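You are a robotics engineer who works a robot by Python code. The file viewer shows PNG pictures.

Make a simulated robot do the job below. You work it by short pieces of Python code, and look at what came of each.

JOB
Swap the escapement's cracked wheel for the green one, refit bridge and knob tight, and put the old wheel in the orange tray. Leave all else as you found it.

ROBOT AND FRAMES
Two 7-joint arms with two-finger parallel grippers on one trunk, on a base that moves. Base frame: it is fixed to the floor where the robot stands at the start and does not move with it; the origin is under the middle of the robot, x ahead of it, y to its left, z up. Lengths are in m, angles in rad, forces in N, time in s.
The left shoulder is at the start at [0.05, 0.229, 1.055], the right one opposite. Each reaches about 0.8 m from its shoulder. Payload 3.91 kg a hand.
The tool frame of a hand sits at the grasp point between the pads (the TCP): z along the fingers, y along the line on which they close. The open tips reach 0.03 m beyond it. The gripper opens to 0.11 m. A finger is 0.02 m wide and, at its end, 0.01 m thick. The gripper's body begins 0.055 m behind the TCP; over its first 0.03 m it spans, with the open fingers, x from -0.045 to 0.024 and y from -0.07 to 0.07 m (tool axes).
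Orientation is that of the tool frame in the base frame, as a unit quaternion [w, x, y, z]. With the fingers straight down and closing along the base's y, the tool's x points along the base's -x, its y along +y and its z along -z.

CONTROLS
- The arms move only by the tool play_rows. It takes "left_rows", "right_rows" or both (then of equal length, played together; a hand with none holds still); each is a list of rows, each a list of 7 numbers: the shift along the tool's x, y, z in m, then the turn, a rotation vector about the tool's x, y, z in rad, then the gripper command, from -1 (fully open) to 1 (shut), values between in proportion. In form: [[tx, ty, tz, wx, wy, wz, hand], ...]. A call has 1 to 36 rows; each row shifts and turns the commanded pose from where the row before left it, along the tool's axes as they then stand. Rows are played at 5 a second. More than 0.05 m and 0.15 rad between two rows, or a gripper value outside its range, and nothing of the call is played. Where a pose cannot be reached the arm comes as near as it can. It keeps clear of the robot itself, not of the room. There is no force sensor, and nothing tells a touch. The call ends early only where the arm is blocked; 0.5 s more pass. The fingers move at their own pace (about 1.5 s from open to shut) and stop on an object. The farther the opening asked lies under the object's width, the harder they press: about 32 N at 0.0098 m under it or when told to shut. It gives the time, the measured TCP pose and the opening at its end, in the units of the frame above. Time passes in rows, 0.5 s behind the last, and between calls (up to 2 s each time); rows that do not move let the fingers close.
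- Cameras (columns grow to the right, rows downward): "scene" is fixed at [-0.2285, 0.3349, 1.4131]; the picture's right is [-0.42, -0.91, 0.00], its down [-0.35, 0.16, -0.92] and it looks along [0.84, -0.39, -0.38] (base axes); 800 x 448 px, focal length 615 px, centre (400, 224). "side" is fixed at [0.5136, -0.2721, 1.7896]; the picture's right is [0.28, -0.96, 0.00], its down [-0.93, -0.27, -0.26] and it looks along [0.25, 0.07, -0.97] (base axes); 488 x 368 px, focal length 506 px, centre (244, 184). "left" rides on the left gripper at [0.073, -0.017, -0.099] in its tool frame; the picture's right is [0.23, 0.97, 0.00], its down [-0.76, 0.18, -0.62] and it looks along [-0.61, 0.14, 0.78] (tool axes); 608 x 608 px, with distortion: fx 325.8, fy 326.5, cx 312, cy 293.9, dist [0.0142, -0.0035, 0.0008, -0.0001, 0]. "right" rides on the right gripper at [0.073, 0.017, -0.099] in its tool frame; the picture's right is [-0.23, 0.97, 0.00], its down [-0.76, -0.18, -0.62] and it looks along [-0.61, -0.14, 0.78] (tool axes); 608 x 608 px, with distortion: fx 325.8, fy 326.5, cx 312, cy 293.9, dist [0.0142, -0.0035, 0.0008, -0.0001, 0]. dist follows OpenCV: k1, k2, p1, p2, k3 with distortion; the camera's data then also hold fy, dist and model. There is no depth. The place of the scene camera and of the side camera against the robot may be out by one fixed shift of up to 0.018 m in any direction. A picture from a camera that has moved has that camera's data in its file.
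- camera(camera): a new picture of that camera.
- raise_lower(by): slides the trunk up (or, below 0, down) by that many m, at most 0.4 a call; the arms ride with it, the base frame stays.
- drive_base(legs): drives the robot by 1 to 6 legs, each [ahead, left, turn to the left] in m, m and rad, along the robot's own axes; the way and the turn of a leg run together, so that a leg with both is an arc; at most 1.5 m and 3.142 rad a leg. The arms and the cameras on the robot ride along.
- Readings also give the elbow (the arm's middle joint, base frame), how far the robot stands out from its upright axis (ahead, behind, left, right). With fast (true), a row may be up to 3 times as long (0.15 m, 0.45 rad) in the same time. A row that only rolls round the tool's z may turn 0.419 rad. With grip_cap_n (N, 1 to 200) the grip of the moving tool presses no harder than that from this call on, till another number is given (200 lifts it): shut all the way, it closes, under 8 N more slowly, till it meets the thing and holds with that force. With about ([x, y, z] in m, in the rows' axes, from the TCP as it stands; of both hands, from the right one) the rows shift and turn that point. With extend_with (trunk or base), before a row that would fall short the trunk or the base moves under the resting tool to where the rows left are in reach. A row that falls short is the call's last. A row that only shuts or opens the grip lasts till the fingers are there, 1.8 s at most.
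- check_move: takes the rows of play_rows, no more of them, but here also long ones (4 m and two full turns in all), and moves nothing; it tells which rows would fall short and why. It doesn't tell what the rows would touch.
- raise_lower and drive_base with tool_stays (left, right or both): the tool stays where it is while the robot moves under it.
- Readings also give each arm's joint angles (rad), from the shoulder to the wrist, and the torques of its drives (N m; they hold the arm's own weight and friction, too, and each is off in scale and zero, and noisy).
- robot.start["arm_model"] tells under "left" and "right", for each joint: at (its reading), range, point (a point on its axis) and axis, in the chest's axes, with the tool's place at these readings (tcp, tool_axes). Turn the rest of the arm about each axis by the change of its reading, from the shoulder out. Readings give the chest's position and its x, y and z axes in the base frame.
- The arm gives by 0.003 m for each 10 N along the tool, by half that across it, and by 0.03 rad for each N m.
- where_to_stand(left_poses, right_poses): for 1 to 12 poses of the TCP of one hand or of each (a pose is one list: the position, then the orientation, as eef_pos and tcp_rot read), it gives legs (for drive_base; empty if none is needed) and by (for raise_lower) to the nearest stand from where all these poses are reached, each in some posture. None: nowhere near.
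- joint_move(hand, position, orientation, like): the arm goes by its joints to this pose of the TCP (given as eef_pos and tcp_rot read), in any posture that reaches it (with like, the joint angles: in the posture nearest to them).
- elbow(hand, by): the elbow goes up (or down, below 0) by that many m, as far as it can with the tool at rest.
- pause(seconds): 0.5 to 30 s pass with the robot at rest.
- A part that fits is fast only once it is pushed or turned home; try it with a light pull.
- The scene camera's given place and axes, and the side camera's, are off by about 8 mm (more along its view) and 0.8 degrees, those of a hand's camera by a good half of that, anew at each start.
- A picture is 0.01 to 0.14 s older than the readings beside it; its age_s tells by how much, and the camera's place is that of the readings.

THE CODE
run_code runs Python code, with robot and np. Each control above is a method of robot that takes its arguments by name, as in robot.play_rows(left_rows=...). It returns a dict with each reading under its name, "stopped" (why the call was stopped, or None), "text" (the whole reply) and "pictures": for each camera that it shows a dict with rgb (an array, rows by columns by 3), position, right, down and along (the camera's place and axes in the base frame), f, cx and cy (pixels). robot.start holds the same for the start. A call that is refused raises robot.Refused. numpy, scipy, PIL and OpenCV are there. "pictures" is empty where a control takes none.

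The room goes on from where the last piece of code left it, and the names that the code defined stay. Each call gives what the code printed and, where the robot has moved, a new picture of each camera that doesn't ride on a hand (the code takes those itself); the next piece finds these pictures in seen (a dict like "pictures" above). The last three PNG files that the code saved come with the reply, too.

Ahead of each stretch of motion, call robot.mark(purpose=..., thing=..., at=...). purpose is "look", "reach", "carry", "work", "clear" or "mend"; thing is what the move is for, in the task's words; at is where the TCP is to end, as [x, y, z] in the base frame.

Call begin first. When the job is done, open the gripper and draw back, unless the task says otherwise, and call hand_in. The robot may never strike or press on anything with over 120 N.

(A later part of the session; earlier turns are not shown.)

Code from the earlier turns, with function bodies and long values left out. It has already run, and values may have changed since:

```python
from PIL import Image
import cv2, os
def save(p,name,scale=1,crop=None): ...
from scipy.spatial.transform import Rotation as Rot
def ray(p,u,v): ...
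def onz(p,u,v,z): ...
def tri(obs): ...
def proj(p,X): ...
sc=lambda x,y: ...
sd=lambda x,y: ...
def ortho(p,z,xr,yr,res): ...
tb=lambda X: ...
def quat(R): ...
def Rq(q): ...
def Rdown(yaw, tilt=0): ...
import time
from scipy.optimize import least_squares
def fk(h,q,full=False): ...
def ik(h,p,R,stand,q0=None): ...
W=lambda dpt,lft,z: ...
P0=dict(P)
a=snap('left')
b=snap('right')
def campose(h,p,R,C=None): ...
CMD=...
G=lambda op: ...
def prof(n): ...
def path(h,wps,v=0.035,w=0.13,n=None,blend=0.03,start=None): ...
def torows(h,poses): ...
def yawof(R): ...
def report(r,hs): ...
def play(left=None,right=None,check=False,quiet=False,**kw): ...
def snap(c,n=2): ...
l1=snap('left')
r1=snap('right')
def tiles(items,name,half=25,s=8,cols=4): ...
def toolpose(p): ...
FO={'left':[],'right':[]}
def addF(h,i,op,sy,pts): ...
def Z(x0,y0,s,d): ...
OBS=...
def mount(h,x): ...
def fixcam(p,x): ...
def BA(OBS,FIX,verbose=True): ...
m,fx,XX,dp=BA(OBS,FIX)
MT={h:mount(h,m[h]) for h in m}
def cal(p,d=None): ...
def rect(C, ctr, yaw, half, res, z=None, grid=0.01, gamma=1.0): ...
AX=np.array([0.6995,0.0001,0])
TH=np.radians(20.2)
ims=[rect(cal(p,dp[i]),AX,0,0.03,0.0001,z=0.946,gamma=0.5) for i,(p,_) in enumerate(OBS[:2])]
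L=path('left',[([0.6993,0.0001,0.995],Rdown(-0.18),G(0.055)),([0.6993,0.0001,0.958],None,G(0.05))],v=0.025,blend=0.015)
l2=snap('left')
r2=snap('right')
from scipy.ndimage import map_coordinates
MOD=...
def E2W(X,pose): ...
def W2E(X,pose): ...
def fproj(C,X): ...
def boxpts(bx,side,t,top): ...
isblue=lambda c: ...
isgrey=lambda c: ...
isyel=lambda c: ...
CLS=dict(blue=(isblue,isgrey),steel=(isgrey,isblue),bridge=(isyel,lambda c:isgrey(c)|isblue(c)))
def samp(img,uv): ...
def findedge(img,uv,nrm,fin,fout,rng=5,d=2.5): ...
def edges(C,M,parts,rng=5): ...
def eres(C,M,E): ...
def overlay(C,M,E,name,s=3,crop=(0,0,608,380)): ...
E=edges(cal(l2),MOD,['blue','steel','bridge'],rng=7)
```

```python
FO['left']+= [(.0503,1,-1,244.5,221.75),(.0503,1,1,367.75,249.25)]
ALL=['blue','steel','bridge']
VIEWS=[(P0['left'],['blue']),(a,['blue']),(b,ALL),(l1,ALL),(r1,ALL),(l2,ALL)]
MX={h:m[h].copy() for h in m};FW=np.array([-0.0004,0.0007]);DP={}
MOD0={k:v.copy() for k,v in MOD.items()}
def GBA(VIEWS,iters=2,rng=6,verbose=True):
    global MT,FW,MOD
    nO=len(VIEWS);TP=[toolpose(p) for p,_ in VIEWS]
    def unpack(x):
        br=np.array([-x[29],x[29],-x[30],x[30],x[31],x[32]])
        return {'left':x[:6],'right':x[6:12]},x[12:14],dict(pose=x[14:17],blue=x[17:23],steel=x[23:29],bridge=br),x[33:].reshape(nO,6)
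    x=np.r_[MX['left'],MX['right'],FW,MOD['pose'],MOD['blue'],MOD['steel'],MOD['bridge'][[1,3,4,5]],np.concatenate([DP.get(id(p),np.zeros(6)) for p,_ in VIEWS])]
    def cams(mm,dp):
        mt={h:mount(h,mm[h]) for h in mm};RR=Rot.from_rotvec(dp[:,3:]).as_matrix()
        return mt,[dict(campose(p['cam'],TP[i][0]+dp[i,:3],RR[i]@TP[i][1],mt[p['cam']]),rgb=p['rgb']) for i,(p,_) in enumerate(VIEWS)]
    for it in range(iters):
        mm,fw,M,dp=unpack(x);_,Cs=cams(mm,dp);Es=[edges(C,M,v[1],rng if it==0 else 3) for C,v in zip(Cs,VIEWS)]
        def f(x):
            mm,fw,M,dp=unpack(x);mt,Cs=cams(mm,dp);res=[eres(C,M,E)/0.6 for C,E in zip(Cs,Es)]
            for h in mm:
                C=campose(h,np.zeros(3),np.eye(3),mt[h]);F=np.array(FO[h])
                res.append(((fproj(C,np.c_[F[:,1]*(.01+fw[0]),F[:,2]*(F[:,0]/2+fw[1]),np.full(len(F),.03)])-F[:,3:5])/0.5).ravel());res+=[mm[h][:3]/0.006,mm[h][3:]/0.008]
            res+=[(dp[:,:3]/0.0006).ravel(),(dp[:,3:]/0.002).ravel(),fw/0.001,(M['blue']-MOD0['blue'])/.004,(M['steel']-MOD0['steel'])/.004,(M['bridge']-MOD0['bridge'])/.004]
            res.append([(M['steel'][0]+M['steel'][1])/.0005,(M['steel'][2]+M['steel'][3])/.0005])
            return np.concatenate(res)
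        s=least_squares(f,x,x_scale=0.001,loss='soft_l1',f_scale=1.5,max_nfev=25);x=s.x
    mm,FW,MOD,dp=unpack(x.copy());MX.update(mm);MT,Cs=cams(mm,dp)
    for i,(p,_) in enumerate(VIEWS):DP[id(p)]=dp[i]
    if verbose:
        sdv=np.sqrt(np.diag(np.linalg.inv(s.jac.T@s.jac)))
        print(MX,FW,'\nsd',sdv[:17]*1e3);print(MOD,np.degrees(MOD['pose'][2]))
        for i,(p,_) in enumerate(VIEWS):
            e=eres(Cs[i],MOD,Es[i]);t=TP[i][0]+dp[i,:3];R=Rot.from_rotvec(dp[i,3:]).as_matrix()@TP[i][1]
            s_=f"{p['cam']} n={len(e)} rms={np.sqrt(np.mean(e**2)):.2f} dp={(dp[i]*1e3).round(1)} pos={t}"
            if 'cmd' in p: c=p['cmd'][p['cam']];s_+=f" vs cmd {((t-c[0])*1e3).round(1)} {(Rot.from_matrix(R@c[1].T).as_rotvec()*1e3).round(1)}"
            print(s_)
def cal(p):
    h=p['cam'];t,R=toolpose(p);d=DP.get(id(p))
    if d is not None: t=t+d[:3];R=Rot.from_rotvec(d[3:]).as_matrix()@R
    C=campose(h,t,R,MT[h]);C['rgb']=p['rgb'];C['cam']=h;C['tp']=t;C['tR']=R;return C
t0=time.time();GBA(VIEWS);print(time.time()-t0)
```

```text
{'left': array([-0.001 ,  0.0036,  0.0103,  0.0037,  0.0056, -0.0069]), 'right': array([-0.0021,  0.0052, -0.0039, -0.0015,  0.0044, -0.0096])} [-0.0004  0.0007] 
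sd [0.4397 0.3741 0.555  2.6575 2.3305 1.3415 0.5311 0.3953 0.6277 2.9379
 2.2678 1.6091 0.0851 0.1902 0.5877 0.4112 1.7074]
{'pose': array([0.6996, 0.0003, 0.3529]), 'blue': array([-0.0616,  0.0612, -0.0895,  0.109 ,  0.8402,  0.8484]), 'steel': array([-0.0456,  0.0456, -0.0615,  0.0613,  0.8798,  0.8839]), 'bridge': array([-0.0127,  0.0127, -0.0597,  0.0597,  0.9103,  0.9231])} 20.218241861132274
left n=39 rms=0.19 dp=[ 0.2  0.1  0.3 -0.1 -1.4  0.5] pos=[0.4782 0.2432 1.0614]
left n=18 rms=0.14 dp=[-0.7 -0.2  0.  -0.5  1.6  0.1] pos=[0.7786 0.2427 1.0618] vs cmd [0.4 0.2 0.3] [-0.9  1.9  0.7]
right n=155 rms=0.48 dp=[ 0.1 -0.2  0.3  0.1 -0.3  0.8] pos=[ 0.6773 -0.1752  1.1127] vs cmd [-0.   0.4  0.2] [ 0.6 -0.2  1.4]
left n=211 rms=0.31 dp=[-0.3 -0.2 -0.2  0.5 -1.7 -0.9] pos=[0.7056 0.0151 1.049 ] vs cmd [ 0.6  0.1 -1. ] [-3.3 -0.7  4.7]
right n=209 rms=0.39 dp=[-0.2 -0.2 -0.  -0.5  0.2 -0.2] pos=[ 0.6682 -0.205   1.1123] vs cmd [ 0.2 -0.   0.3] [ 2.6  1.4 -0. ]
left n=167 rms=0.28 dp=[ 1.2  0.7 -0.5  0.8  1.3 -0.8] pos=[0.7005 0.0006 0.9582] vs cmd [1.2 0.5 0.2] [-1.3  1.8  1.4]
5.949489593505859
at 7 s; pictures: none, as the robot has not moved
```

```python
def roll(h,dyaw,w=0.3,dz=0,g=None,start=None):
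    p,R,g0=start or CMD[h];g=g0 if g is None else g
    n=max(1,int(np.ceil(abs(dyaw)/w)))
    while np.max(np.diff(np.r_[0,prof(n)]))*abs(dyaw)>w*1.001:n+=1
    return [[p+[0,0,dz*s],R@Rot.from_rotvec([0,0,-dyaw*s]).as_matrix(),g] for s in prof(n)]
def grip(h,g,start=None):
    p,R,_=start or CMD[h];return [[p.copy(),R.copy(),g]]
play(roll('left',4.7),check=True)
robot.mark(purpose='work',thing='knob',at=[0.6995,0.0,0.958])
play(grip('left',1.0))
l3=snap('left')
play(roll('left',1.57,w=0.22))
l4=snap('left');save(l3,'a.png',2,(0,0,608,400));save(l4,'b.png',2,(0,0,608,400))
```

```text
19 rows: every row is in reach
left t 7.5 pos [ 0.7018 -0.0003  0.958 ] err mm [ 2.5 -0.4  0. ] rot err [-0.004   0.0004 -0.0002] yaw -0.18 open 0.0336 
   q [1.89, 0.279, -1.634, 1.721, -1.264, 1.548, -1.894] tq [12.76, 0.96, 5.06, -1.06, 0.07, 0.09, 0.02] chest z 1.0551
left t 10.1 pos [0.6998 0.0006 0.9594] err mm [0.5 0.5 1.4] rot err [-0.0003 -0.0028  0.0066] yaw 1.397 open 0.0336 
   q [2.033, 0.258, -1.794, 1.723, -1.143, 1.417, -0.365] tq [12.97, 0.84, 5.06, -2.7, -0.16, -0.44, 0.06] chest z 1.055
at 10 s; pictures: scene, side, a.png, b.png
```

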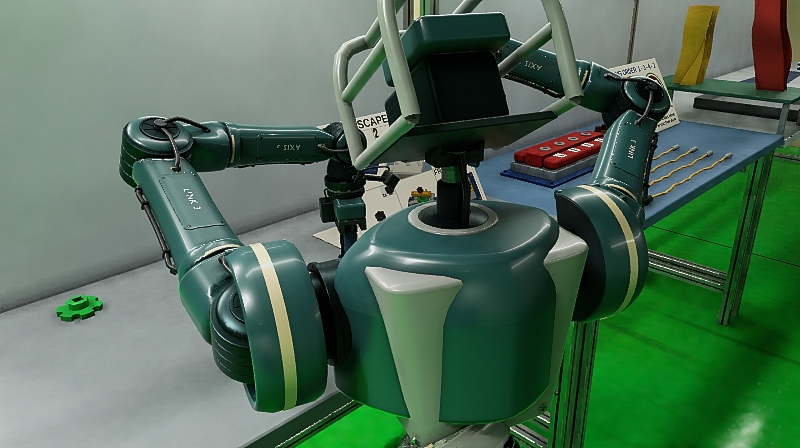

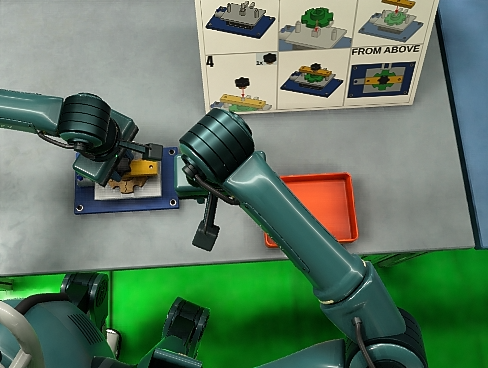

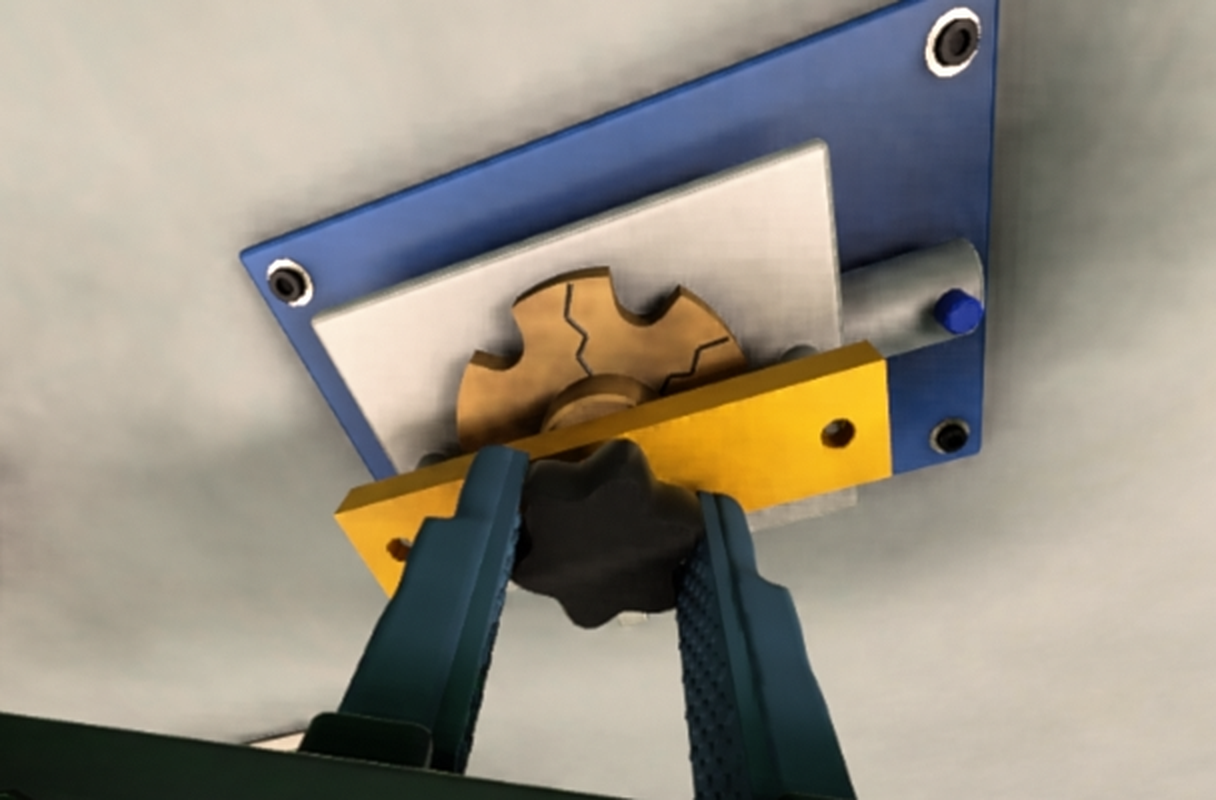

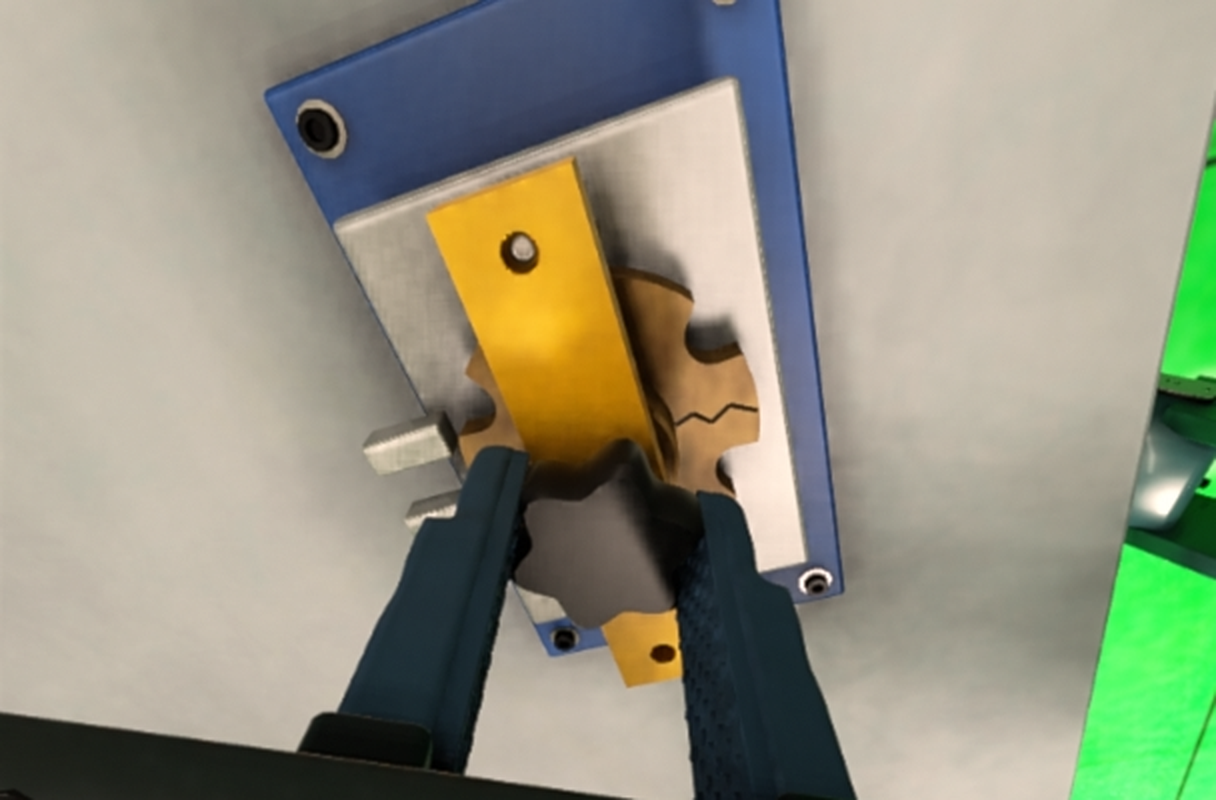

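```python
play(roll('left',3.14,w=0.36))
l5=snap('left');r5=snap('right');save(l5,'a.png',2,(0,0,608,400));save(r5,'r.png',5,(385,80,608,290))
VIEWS+=[(l3,ALL),(l4,ALL),(l5,ALL)];GBA(VIEWS)
```

```text
left t 12.8 pos [ 0.6993 -0.0001  0.9587] err mm [ 0.  -0.2  0.7] rot err [0.0018 0.0041 0.0026] yaw -1.751 open 0.0336 
   q [2.442, 0.051, -2.272, 1.716, -0.634, 1.059, 2.456] tq [10.81, 4.03, 1.3, -3.14, -0.27, -0.03, 0.1] chest z 1.0539
{'left': array([-0.0011,  0.0036,  0.0104,  0.0034,  0.0064, -0.0069]), 'right': array([-0.0019,  0.0051, -0.0038, -0.0025,  0.005 , -0.0097])} [-0.0004  0.0006] 
sd [0.3304 0.2336 0.4475 1.5572 1.4985 1.181  0.4507 0.3649 0.5391 2.3133
 2.099  1.5505 0.0801 0.1632 0.3435 0.3314 1.4812]
{'pose': array([0.6995, 0.0006, 0.3537]), 'blue': array([-0.0616,  0.0615, -0.0895,  0.1092,  0.8403,  0.8482]), 'steel': array([-0.0457,  0.0457, -0.0617,  0.0616,  0.8801,  0.8835]), 'bridge': array([-0.0126,  0.0126, -0.0596,  0.0596,  0.9103,  0.9233])} 20.262868325659763
left n=39 rms=0.19 dp=[ 0.2  0.2  0.3  0.2 -1.4  0.5] pos=[0.4782 0.2433 1.0614]
left n=18 rms=0.14 dp=[-0.7 -0.2  0.  -0.5  1.5  0.2] pos=[0.7786 0.2427 1.0618] vs cmd [0.4 0.2 0.3] [-0.9  1.9  0.7]
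right n=156 rms=0.51 dp=[-0.   0.1  0.5  0.1 -0.2  0.7] pos=[ 0.6771 -0.175   1.1128] vs cmd [-0.2  0.6  0.3] [ 0.7 -0.   1.3]
left n=211 rms=0.33 dp=[-0.6 -0.1  0.1  1.6 -1.6 -0.7] pos=[0.7054 0.0152 1.0492] vs cmd [ 0.4  0.2 -0.8] [-2.1 -0.7  4.9]
right n=209 rms=0.39 dp=[-0.3 -0.  -0.1 -0.4  0.1  0.2] pos=[ 0.6681 -0.2049  1.1123] vs cmd [0.1 0.1 0.3] [2.6 1.3 0.3]
left n=166 rms=0.26 dp=[ 1.   1.  -0.3  1.7  1.3 -0.7] pos=[0.7003 0.0008 0.9583] vs cmd [1.  0.7 0.3] [-0.4  1.8  1.5]
left n=193 rms=0.27 dp=[ 1.   0.9 -0.3  1.6  1.2 -0.8] pos=[0.7002 0.0005 0.9585] vs cmd [0.9 0.4 0.5] [-1.8  1.6  1.1]
left n=151 rms=0.27 dp=[-0.4 -0.7 -1.2 -1.4 -0.6  0. ] pos=[0.6992 0.001  0.959 ] vs cmd [-0.1  0.9  1. ] [-0.1 -4.7  6.7]
left n=125 rms=0.20 dp=[ 0.2 -1.1  0.6 -4.6  2.9  0.8] pos=[0.6998 0.0004 0.9595] vs cmd [0.5 0.3 1.5] [-3.1  4.4  3.5]
at 13 s; pictures: scene, side, a.png, r.png
```

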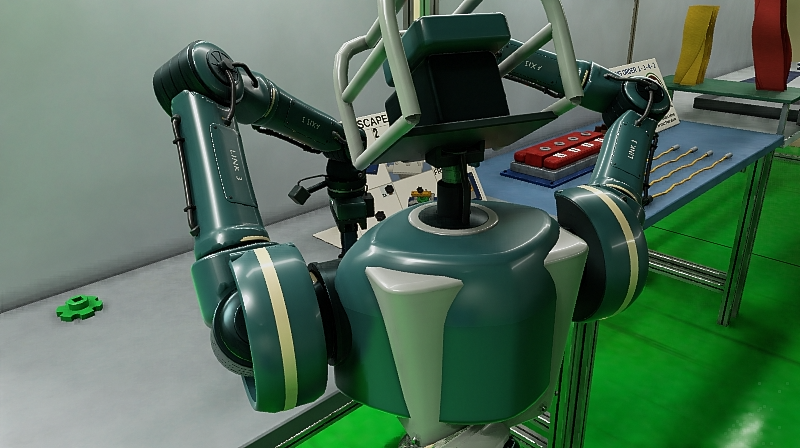

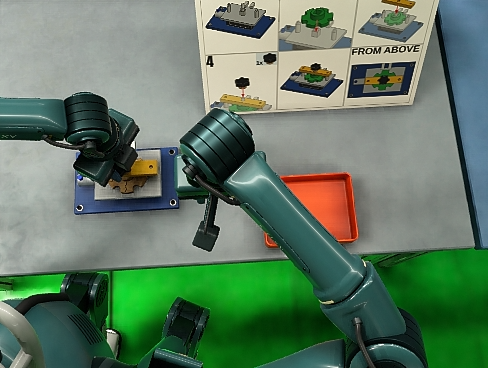

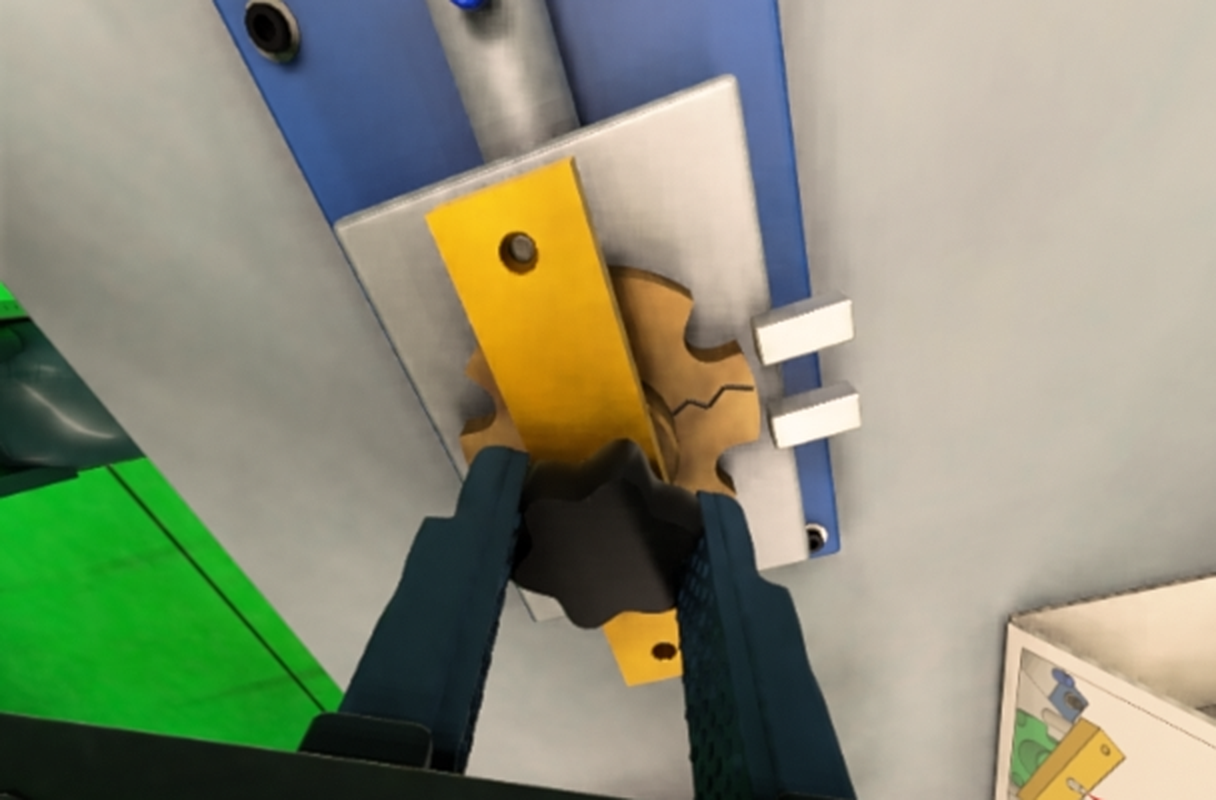

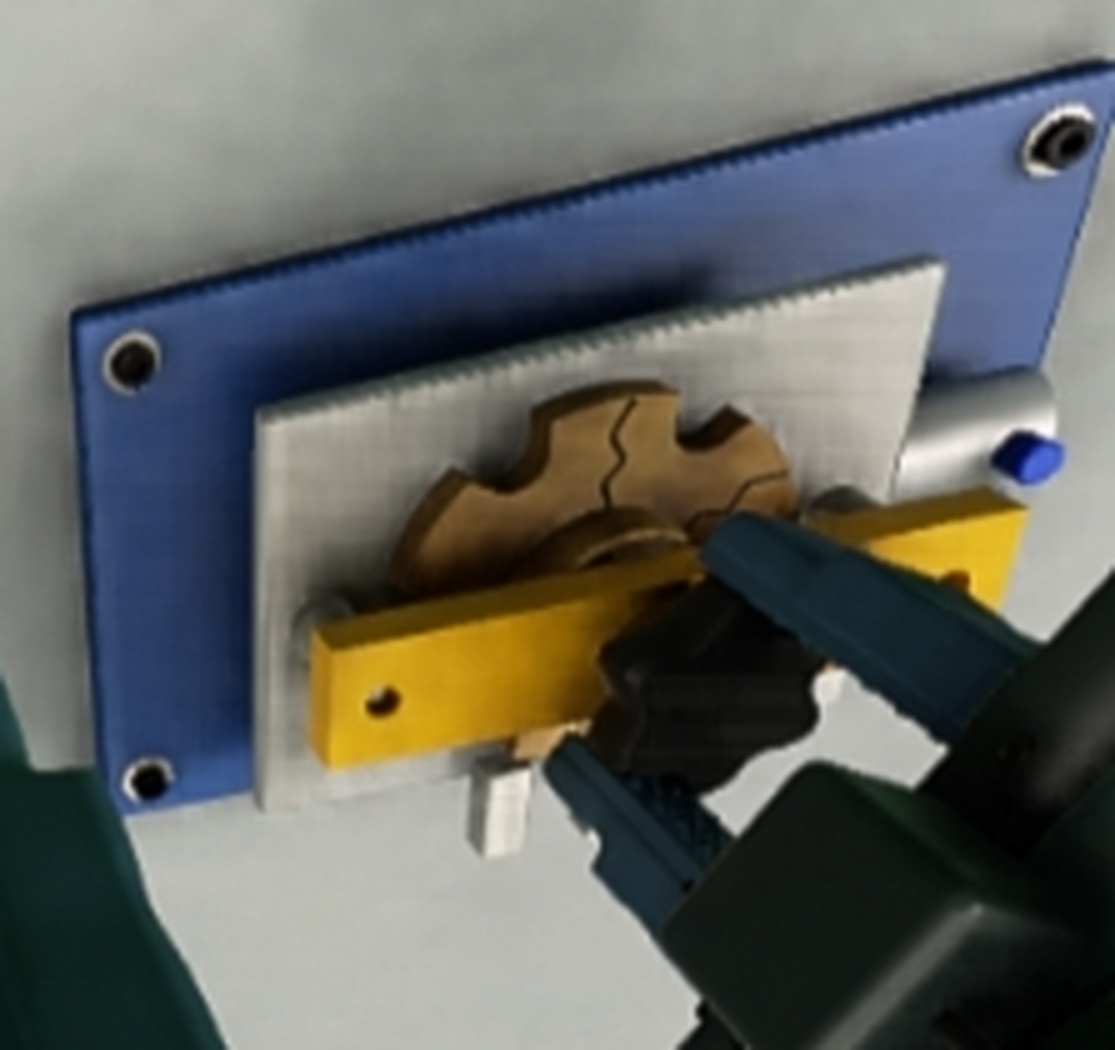

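```python
def rollz(h,dyaw,dz0=0,dz1=0,w=0.41,start=None,g=None,dxy=(0,0)):
    """pure roll, with small z shifts put into the first and last (short) rows"""
    p,R,g0=start or CMD[h];g=g0 if g is None else g;sg=np.sign(dyaw);mid=abs(dyaw)-2*0.13-2*0.27
    n=int(np.ceil(mid/w));st=np.r_[0.13,0.27,np.full(n,mid/n),0.27,0.13];out=[]
    for i,s in enumerate(np.cumsum(st)):
        out.append([p+[dxy[0],dxy[1],dz0+(dz1 if i==len(st)-1 else 0)],R@Rot.from_rotvec([0,0,-sg*s]).as_matrix(),g])
    return out
def locate(p,parts=ALL,rng=6,show=True):
    TP=toolpose(p);h=p['cam'];d=np.zeros(6)
    mk=lambda d:dict(campose(h,TP[0]+d[:3],Rot.from_rotvec(d[3:]).as_matrix()@TP[1],MT[h]),rgb=p['rgb'])
    for it in range(2):
        E=edges(mk(d),MOD,parts,rng if it==0 else 3)
        d=least_squares(lambda d:np.r_[eres(mk(d),MOD,E)/.6,d[:3]/.0012,d[3:]/.003],d,x_scale=.001,loss='soft_l1',f_scale=1.5).x
    DP[id(p)]=d;C=cal(p);c=p['cmd'][h];e=eres(C,MOD,E)
    if show: print(h,'seen at',C['tp'],'vs cmd',((C['tp']-c[0])*1e3).round(1),'rot',(Rot.from_matrix(C['tR']@c[1].T).as_rotvec()*1e3).round(1),'n',len(e),'rms',np.sqrt(np.mean(e**2)).round(2))
    return C
TURN=4.71;S=np.radians(300)
def stroke_out(zgrip):
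    global TURN
    o=grip('left',G(0.048));bk=rollz('left',-S,dz0=zgrip-CMD['left'][0][2],start=o[-1]);cl=grip('left',1.0,start=bk[-1]);fw=rollz('left',S,dz0=0.002,dz1=0.0015,start=cl[-1])
    rows=o+bk+cl+fw;play(rows);TURN+=S
    p=snap('left');print('turns',TURN/2/np.pi,'expected z if on thread',zgrip+0.00104);locate(p);return p
robot.mark(purpose='work',thing='knob',at=[0.6995,0.0,0.961])
l6=stroke_out(0.959);save(l6,'a.png',2,(0,0,608,400))
```

```text
left t 20.4 pos [0.7011 0.0001 0.9624] err mm [ 1.8  0.  -0.1] rot err [-0.0023  0.0059  0.0067] yaw -1.746 open 0.0336 
   q [2.438, 0.061, -2.26, 1.717, -0.644, 1.066, 2.468] tq [13.45, 5.14, 2.41, -5.31, -0.14, 0.25, 0.04] chest z 1.0537
turns 1.5829531152961605 expected z if on thread 0.96004
left seen at [0.6998 0.0007 0.961 ] vs cmd [ 0.5  0.6 -1.5] rot [-6.8  3.9  5.7] n 125 rms 0.18
at 20 s; pictures: scene, side, a.png
```

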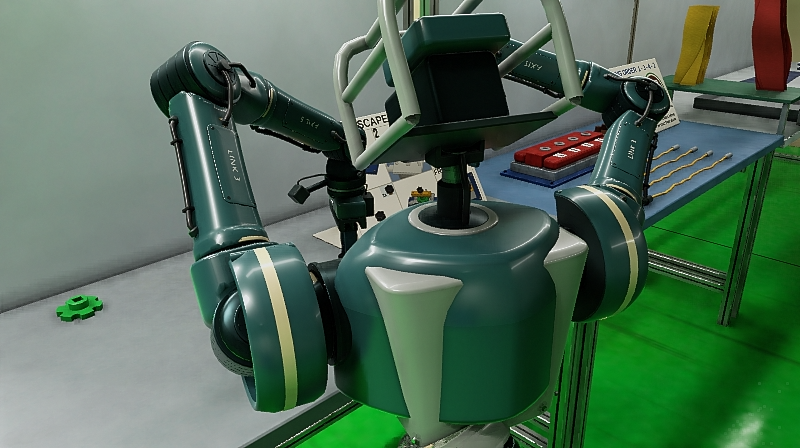

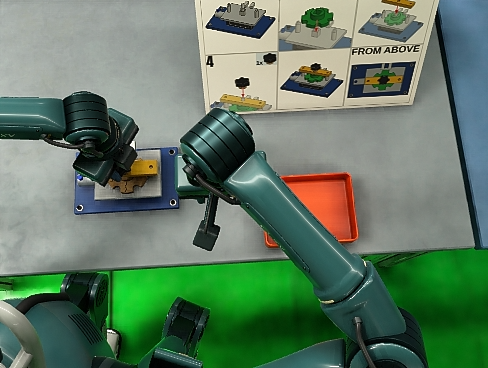

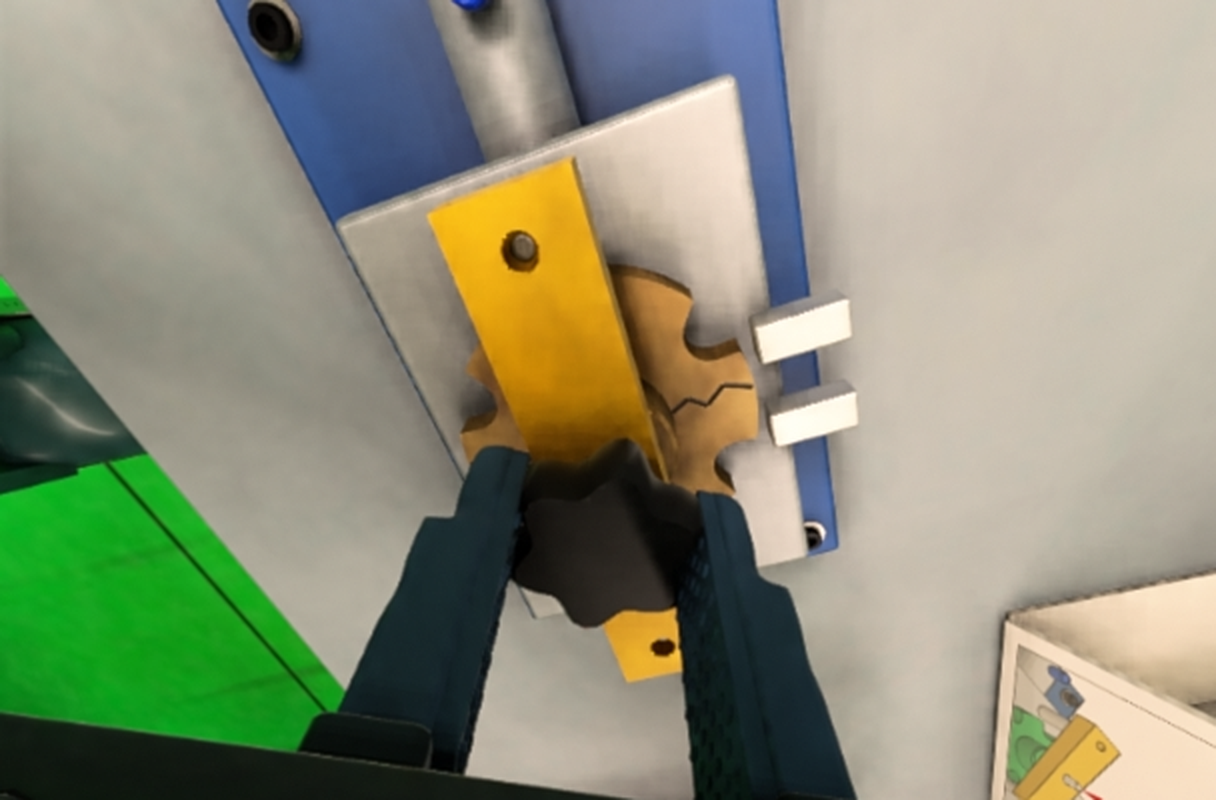

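```python
l7=stroke_out(0.9604);save(l7,'a.png',2,(0,0,608,400))
```

```text
left t 28.3 pos [ 0.7004 -0.0005  0.9622] err mm [ 1.1 -0.6 -1.7] rot err [0.     0.     0.0026] yaw -1.751 open 0.0336 
   q [2.429, 0.068, -2.25, 1.717, -0.663, 1.073, 2.478] tq [14.01, 4.15, 2.69, -5.62, -0.33, -0.44, 0.02] chest z 1.0549
turns 2.4162864486294935 expected z if on thread 0.9614400000000001
left seen at [0.6998 0.001  0.9622] vs cmd [ 0.5  0.9 -1.7] rot [-4.2  0.2  1.6] n 125 rms 0.22
at 28 s; pictures: scene, side, a.png
```

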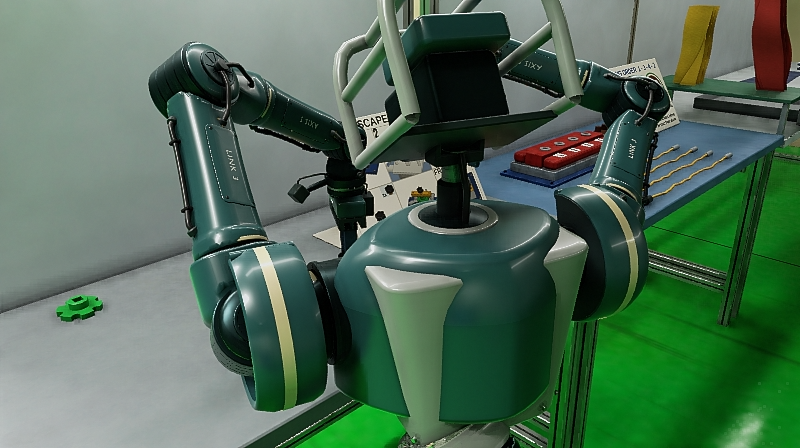

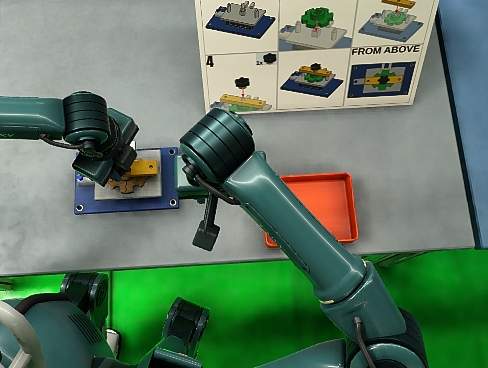

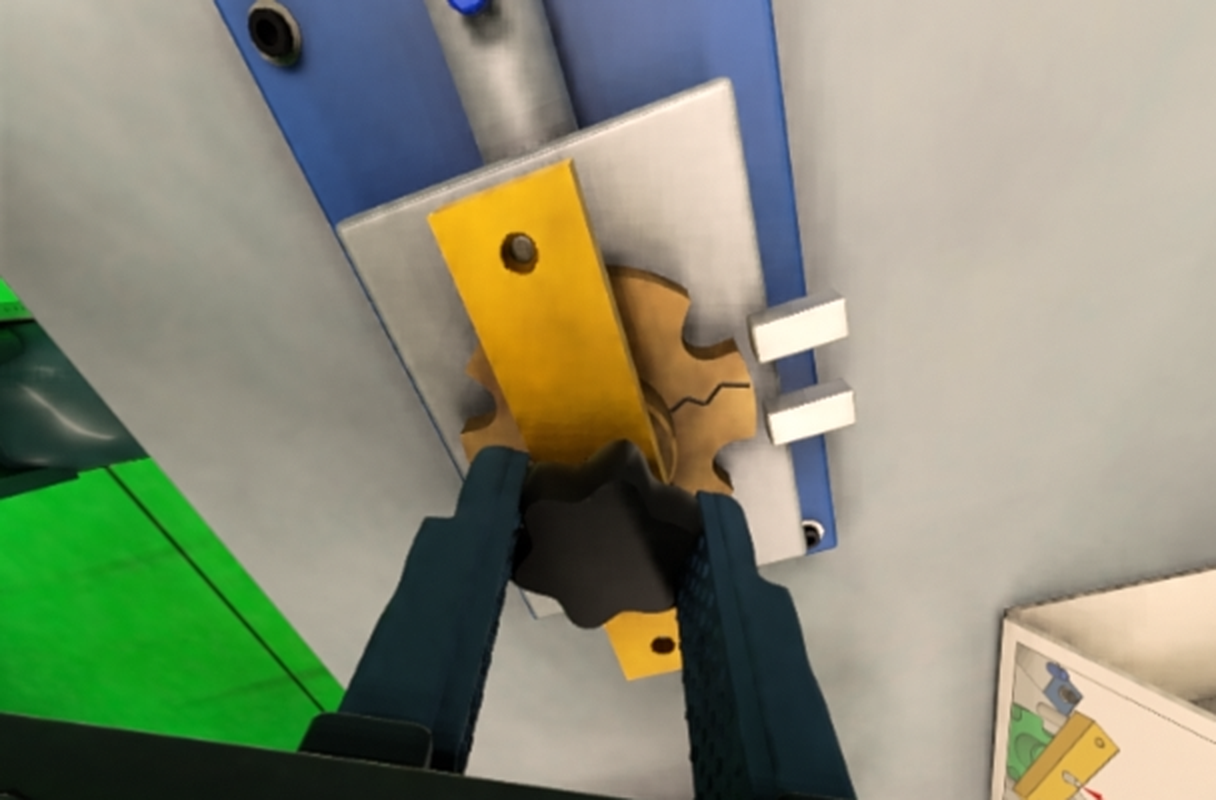

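```python
l8=stroke_out(0.9616);save(l8,'a.png',2,(0,0,608,400))
```

```text
left t 36.1 pos [ 0.7007 -0.0004  0.9628] err mm [ 1.4 -0.5 -2.3] rot err [-0.0026  0.0031  0.0054] yaw -1.748 open 0.0334 
   q [2.428, 0.073, -2.244, 1.717, -0.665, 1.077, 2.482] tq [13.92, 5.3, 2.08, -5.53, -0.5, 0.04, 0.05] chest z 1.0537
turns 3.2496197819628274 expected z if on thread 0.96264
left seen at [0.6998 0.0006 0.9631] vs cmd [ 0.5  0.5 -2. ] rot [-7.7  1.3  3.4] n 124 rms 0.2
at 36 s; pictures: scene, side, a.png
```

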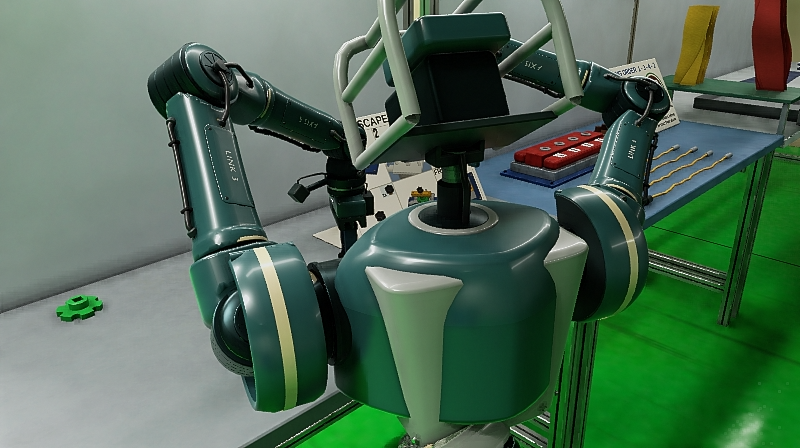

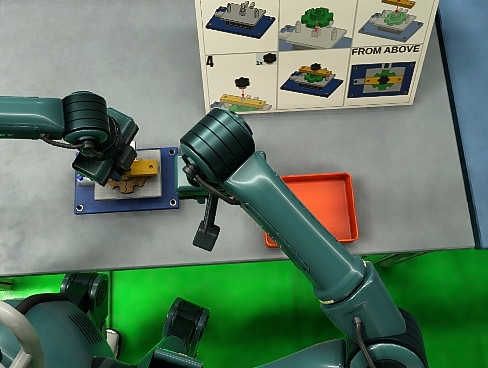

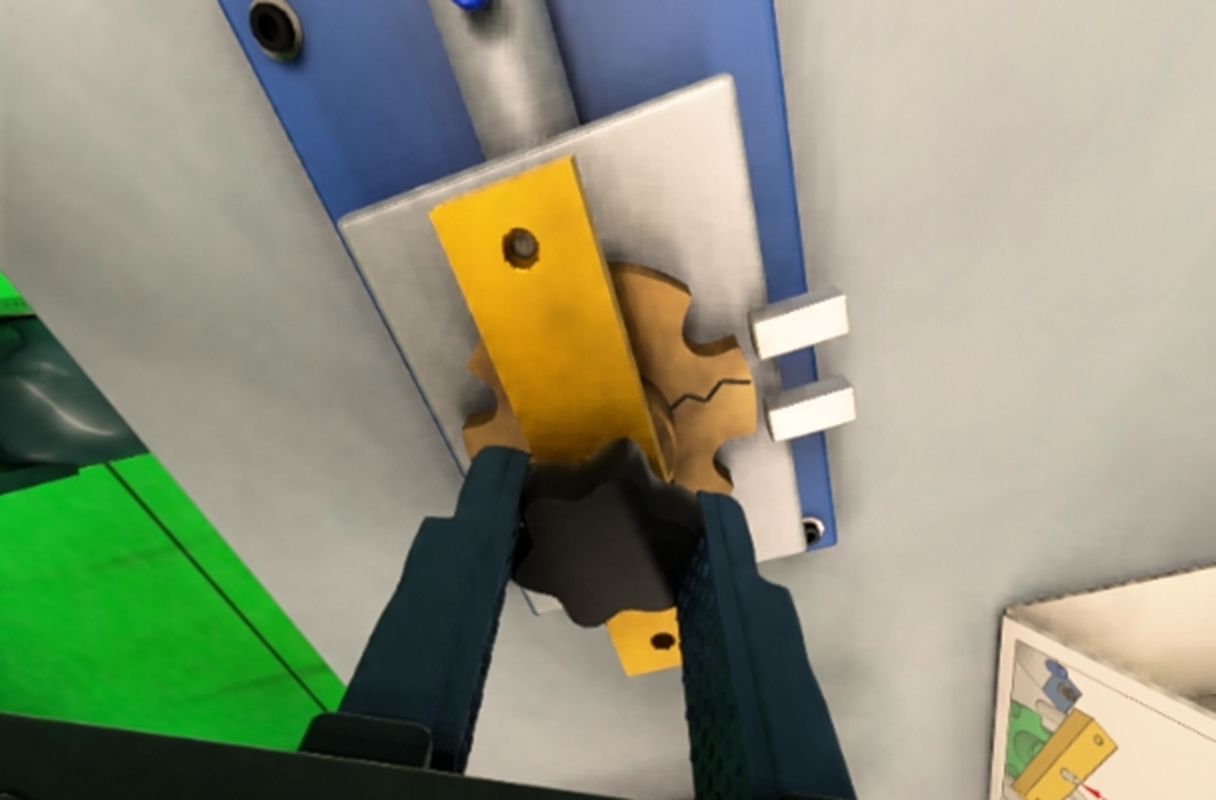

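```python
l9=stroke_out(0.9627);save(l9,'a.png',2,(0,0,608,400))
```

```text
left t 44.0 pos [0.7002 0.0009 0.9663] err mm [0.9 0.8 0.1] rot err [-0.0026  0.0031  0.0039] yaw -1.749 open 0.0333 
   q [2.426, 0.08, -2.232, 1.71, -0.67, 1.093, 2.482] tq [11.98, 4.27, 2.8, -3.11, -0.06, -0.07, -0.05] chest z 1.054
turns 4.082953115296161 expected z if on thread 0.96374
left seen at [0.7003 0.0009 0.9671] vs cmd [1.  0.8 0.9] rot [-7.7  1.9  3.7] n 125 rms 0.2
at 44 s; pictures: scene, side, a.png
```

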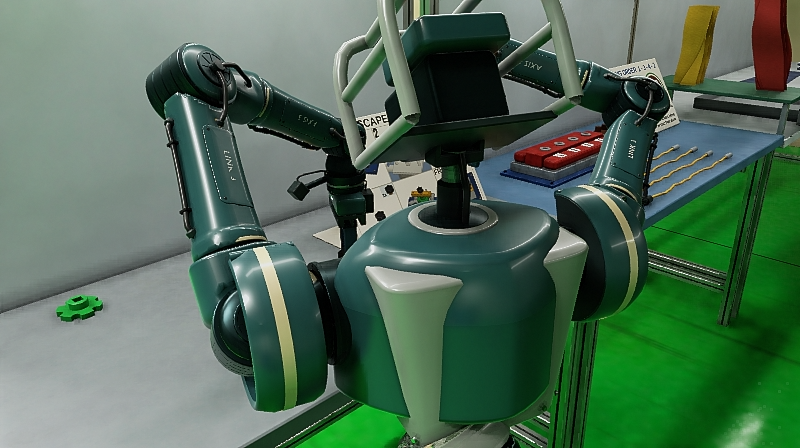

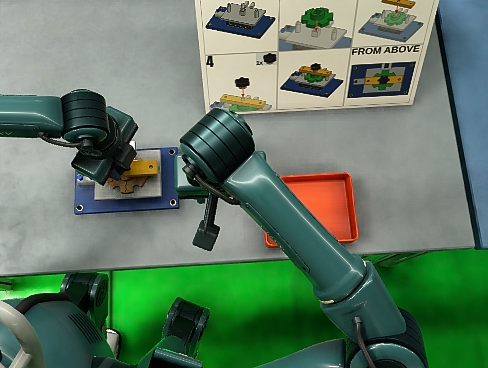

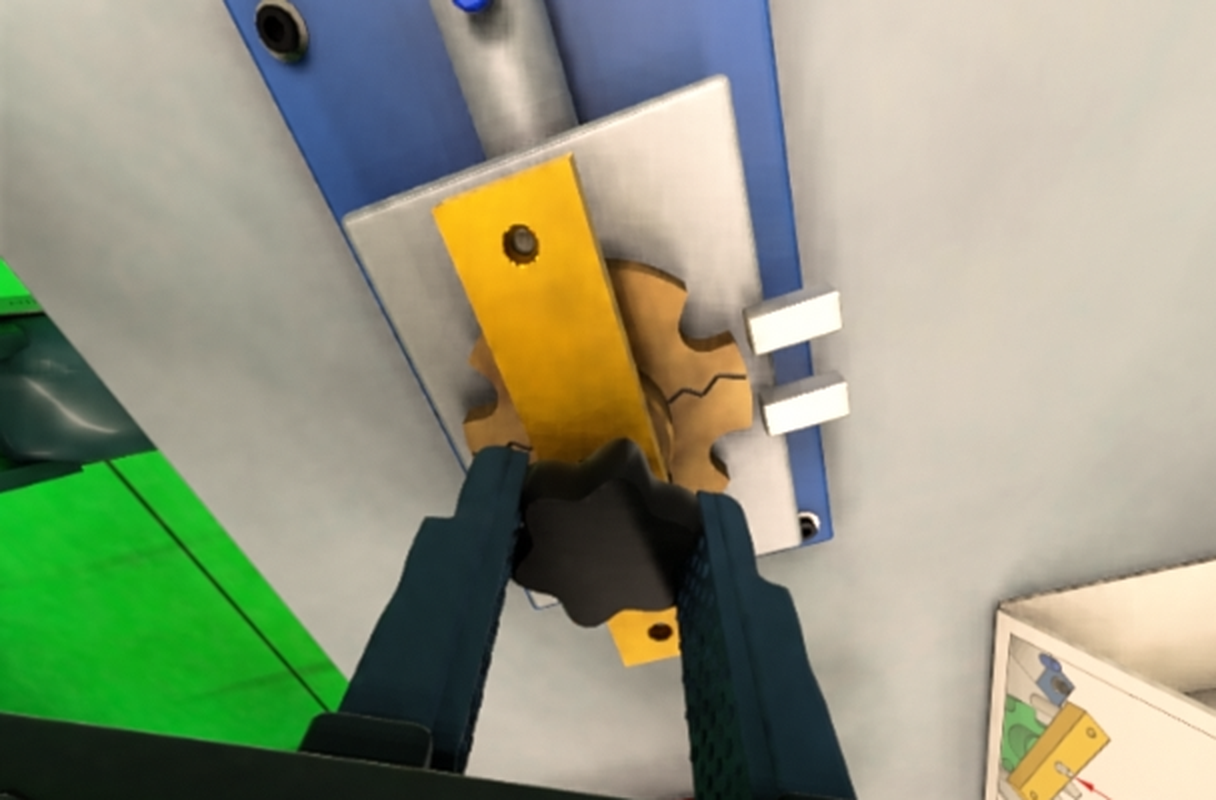

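```python
POSE=MOD['pose'].copy();TH=POSE[2]
EW=lambda n,l,z:E2W(np.array([n,l,z]),POSE)[0]
KSET=EW(0.02,0.17,0.8745)
robot.mark(purpose='carry',thing='knob',at=list(KSET))
p,R,g=CMD['left']
play(path('left',[(p+[0,0,0.035],None,None)],v=0.012))
l10=snap('left');r10=snap('right');locate(l10);save(l10,'a.png',2,(0,0,608,400));save(r10,'r.png',5,(385,80,608,310))
```

```text
left t 45.1 pos [ 0.7005 -0.0001  1.002 ] err mm [ 1.2 -0.2  0.8] rot err [-0.0028  0.0003 -0.0002] yaw -1.753 open 0.0333 
   q [2.468, 0.101, -2.196, 1.667, -0.635, 1.185, 2.454] tq [11.48, 3.84, 3.08, -4.3, 0.09, 0.13, -0.04] chest z 1.054
left seen at [0.7004 0.0014 1.0026] vs cmd [1.1 1.3 1.4] rot [-6.5  2.8 -0.5] n 148 rms 0.3
at 45 s; pictures: scene, side, a.png, r.png
```

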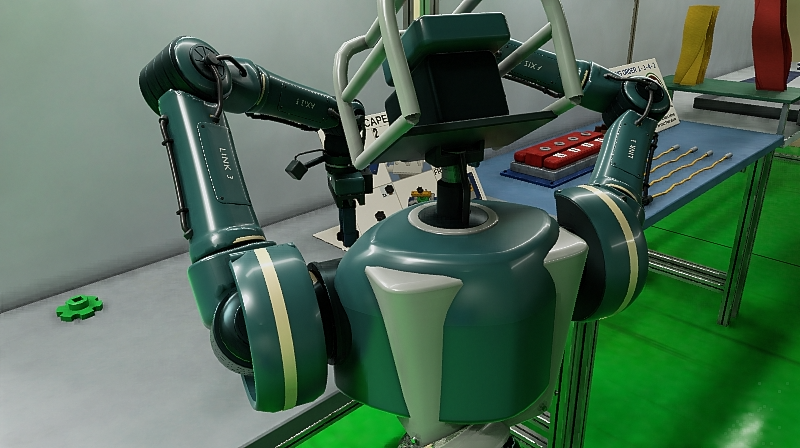

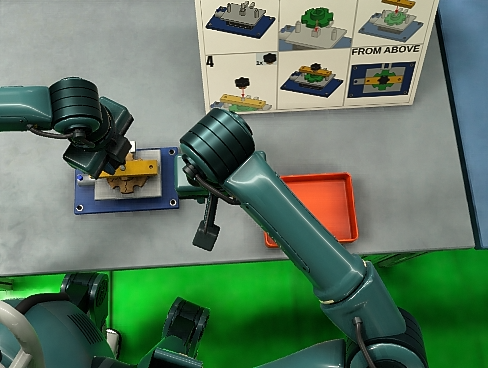

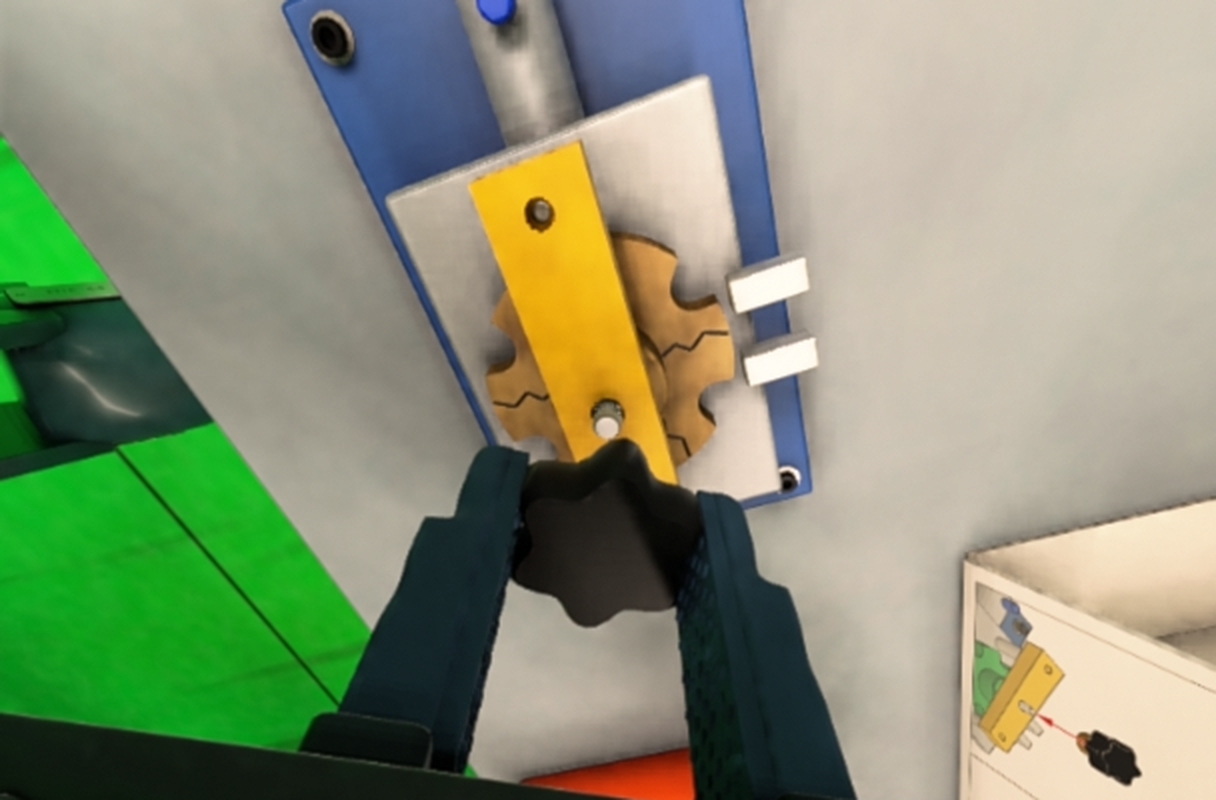

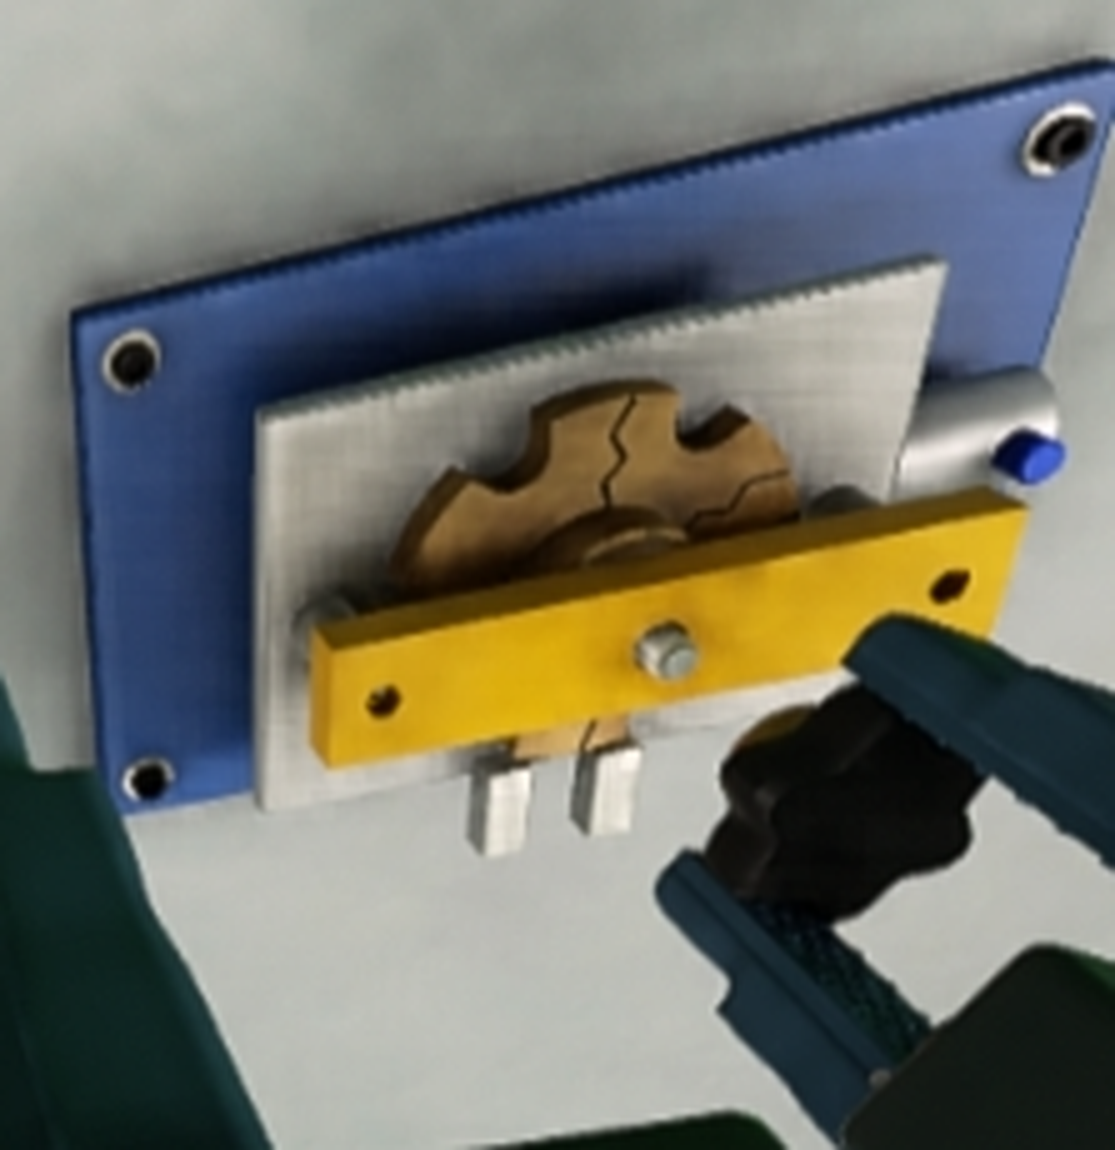

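```python
KYAW=3.30
L=path('left',[(EW(0.016,0.14,0.99),Rdown(3.75),None),(EW(0.02,0.17,0.93),Rdown(3.38),None),(EW(0.02,0.17,0.888),Rdown(KYAW),None)],v=0.03,w=0.135,blend=0.025)
L+=path('left',[(KSET,None,None)],v=0.006,start=L[-1])
play(L,check=True)
play(L)
l11=snap('left');save(l11,'a.png',2,(0,0,608,400));save(snap('scene'),'s.png',5,(170,180,370,360))
```

```text
17 rows: every row is in reach
left t 48.9 pos [0.661  0.1673 0.8754] err mm [1.6 0.3 0.9] rot err [-0.002  -0.0002 -0.0003] yaw -2.983 open 0.0333 
   q [2.173, 0.733, -2.215, 2.183, -1.311, 1.159, 1.412] tq [10.68, -1.77, 4.03, -0.95, 0.11, 0.02, 0.01] chest z 1.0535
at 49 s; pictures: scene, side, a.png, s.png
```

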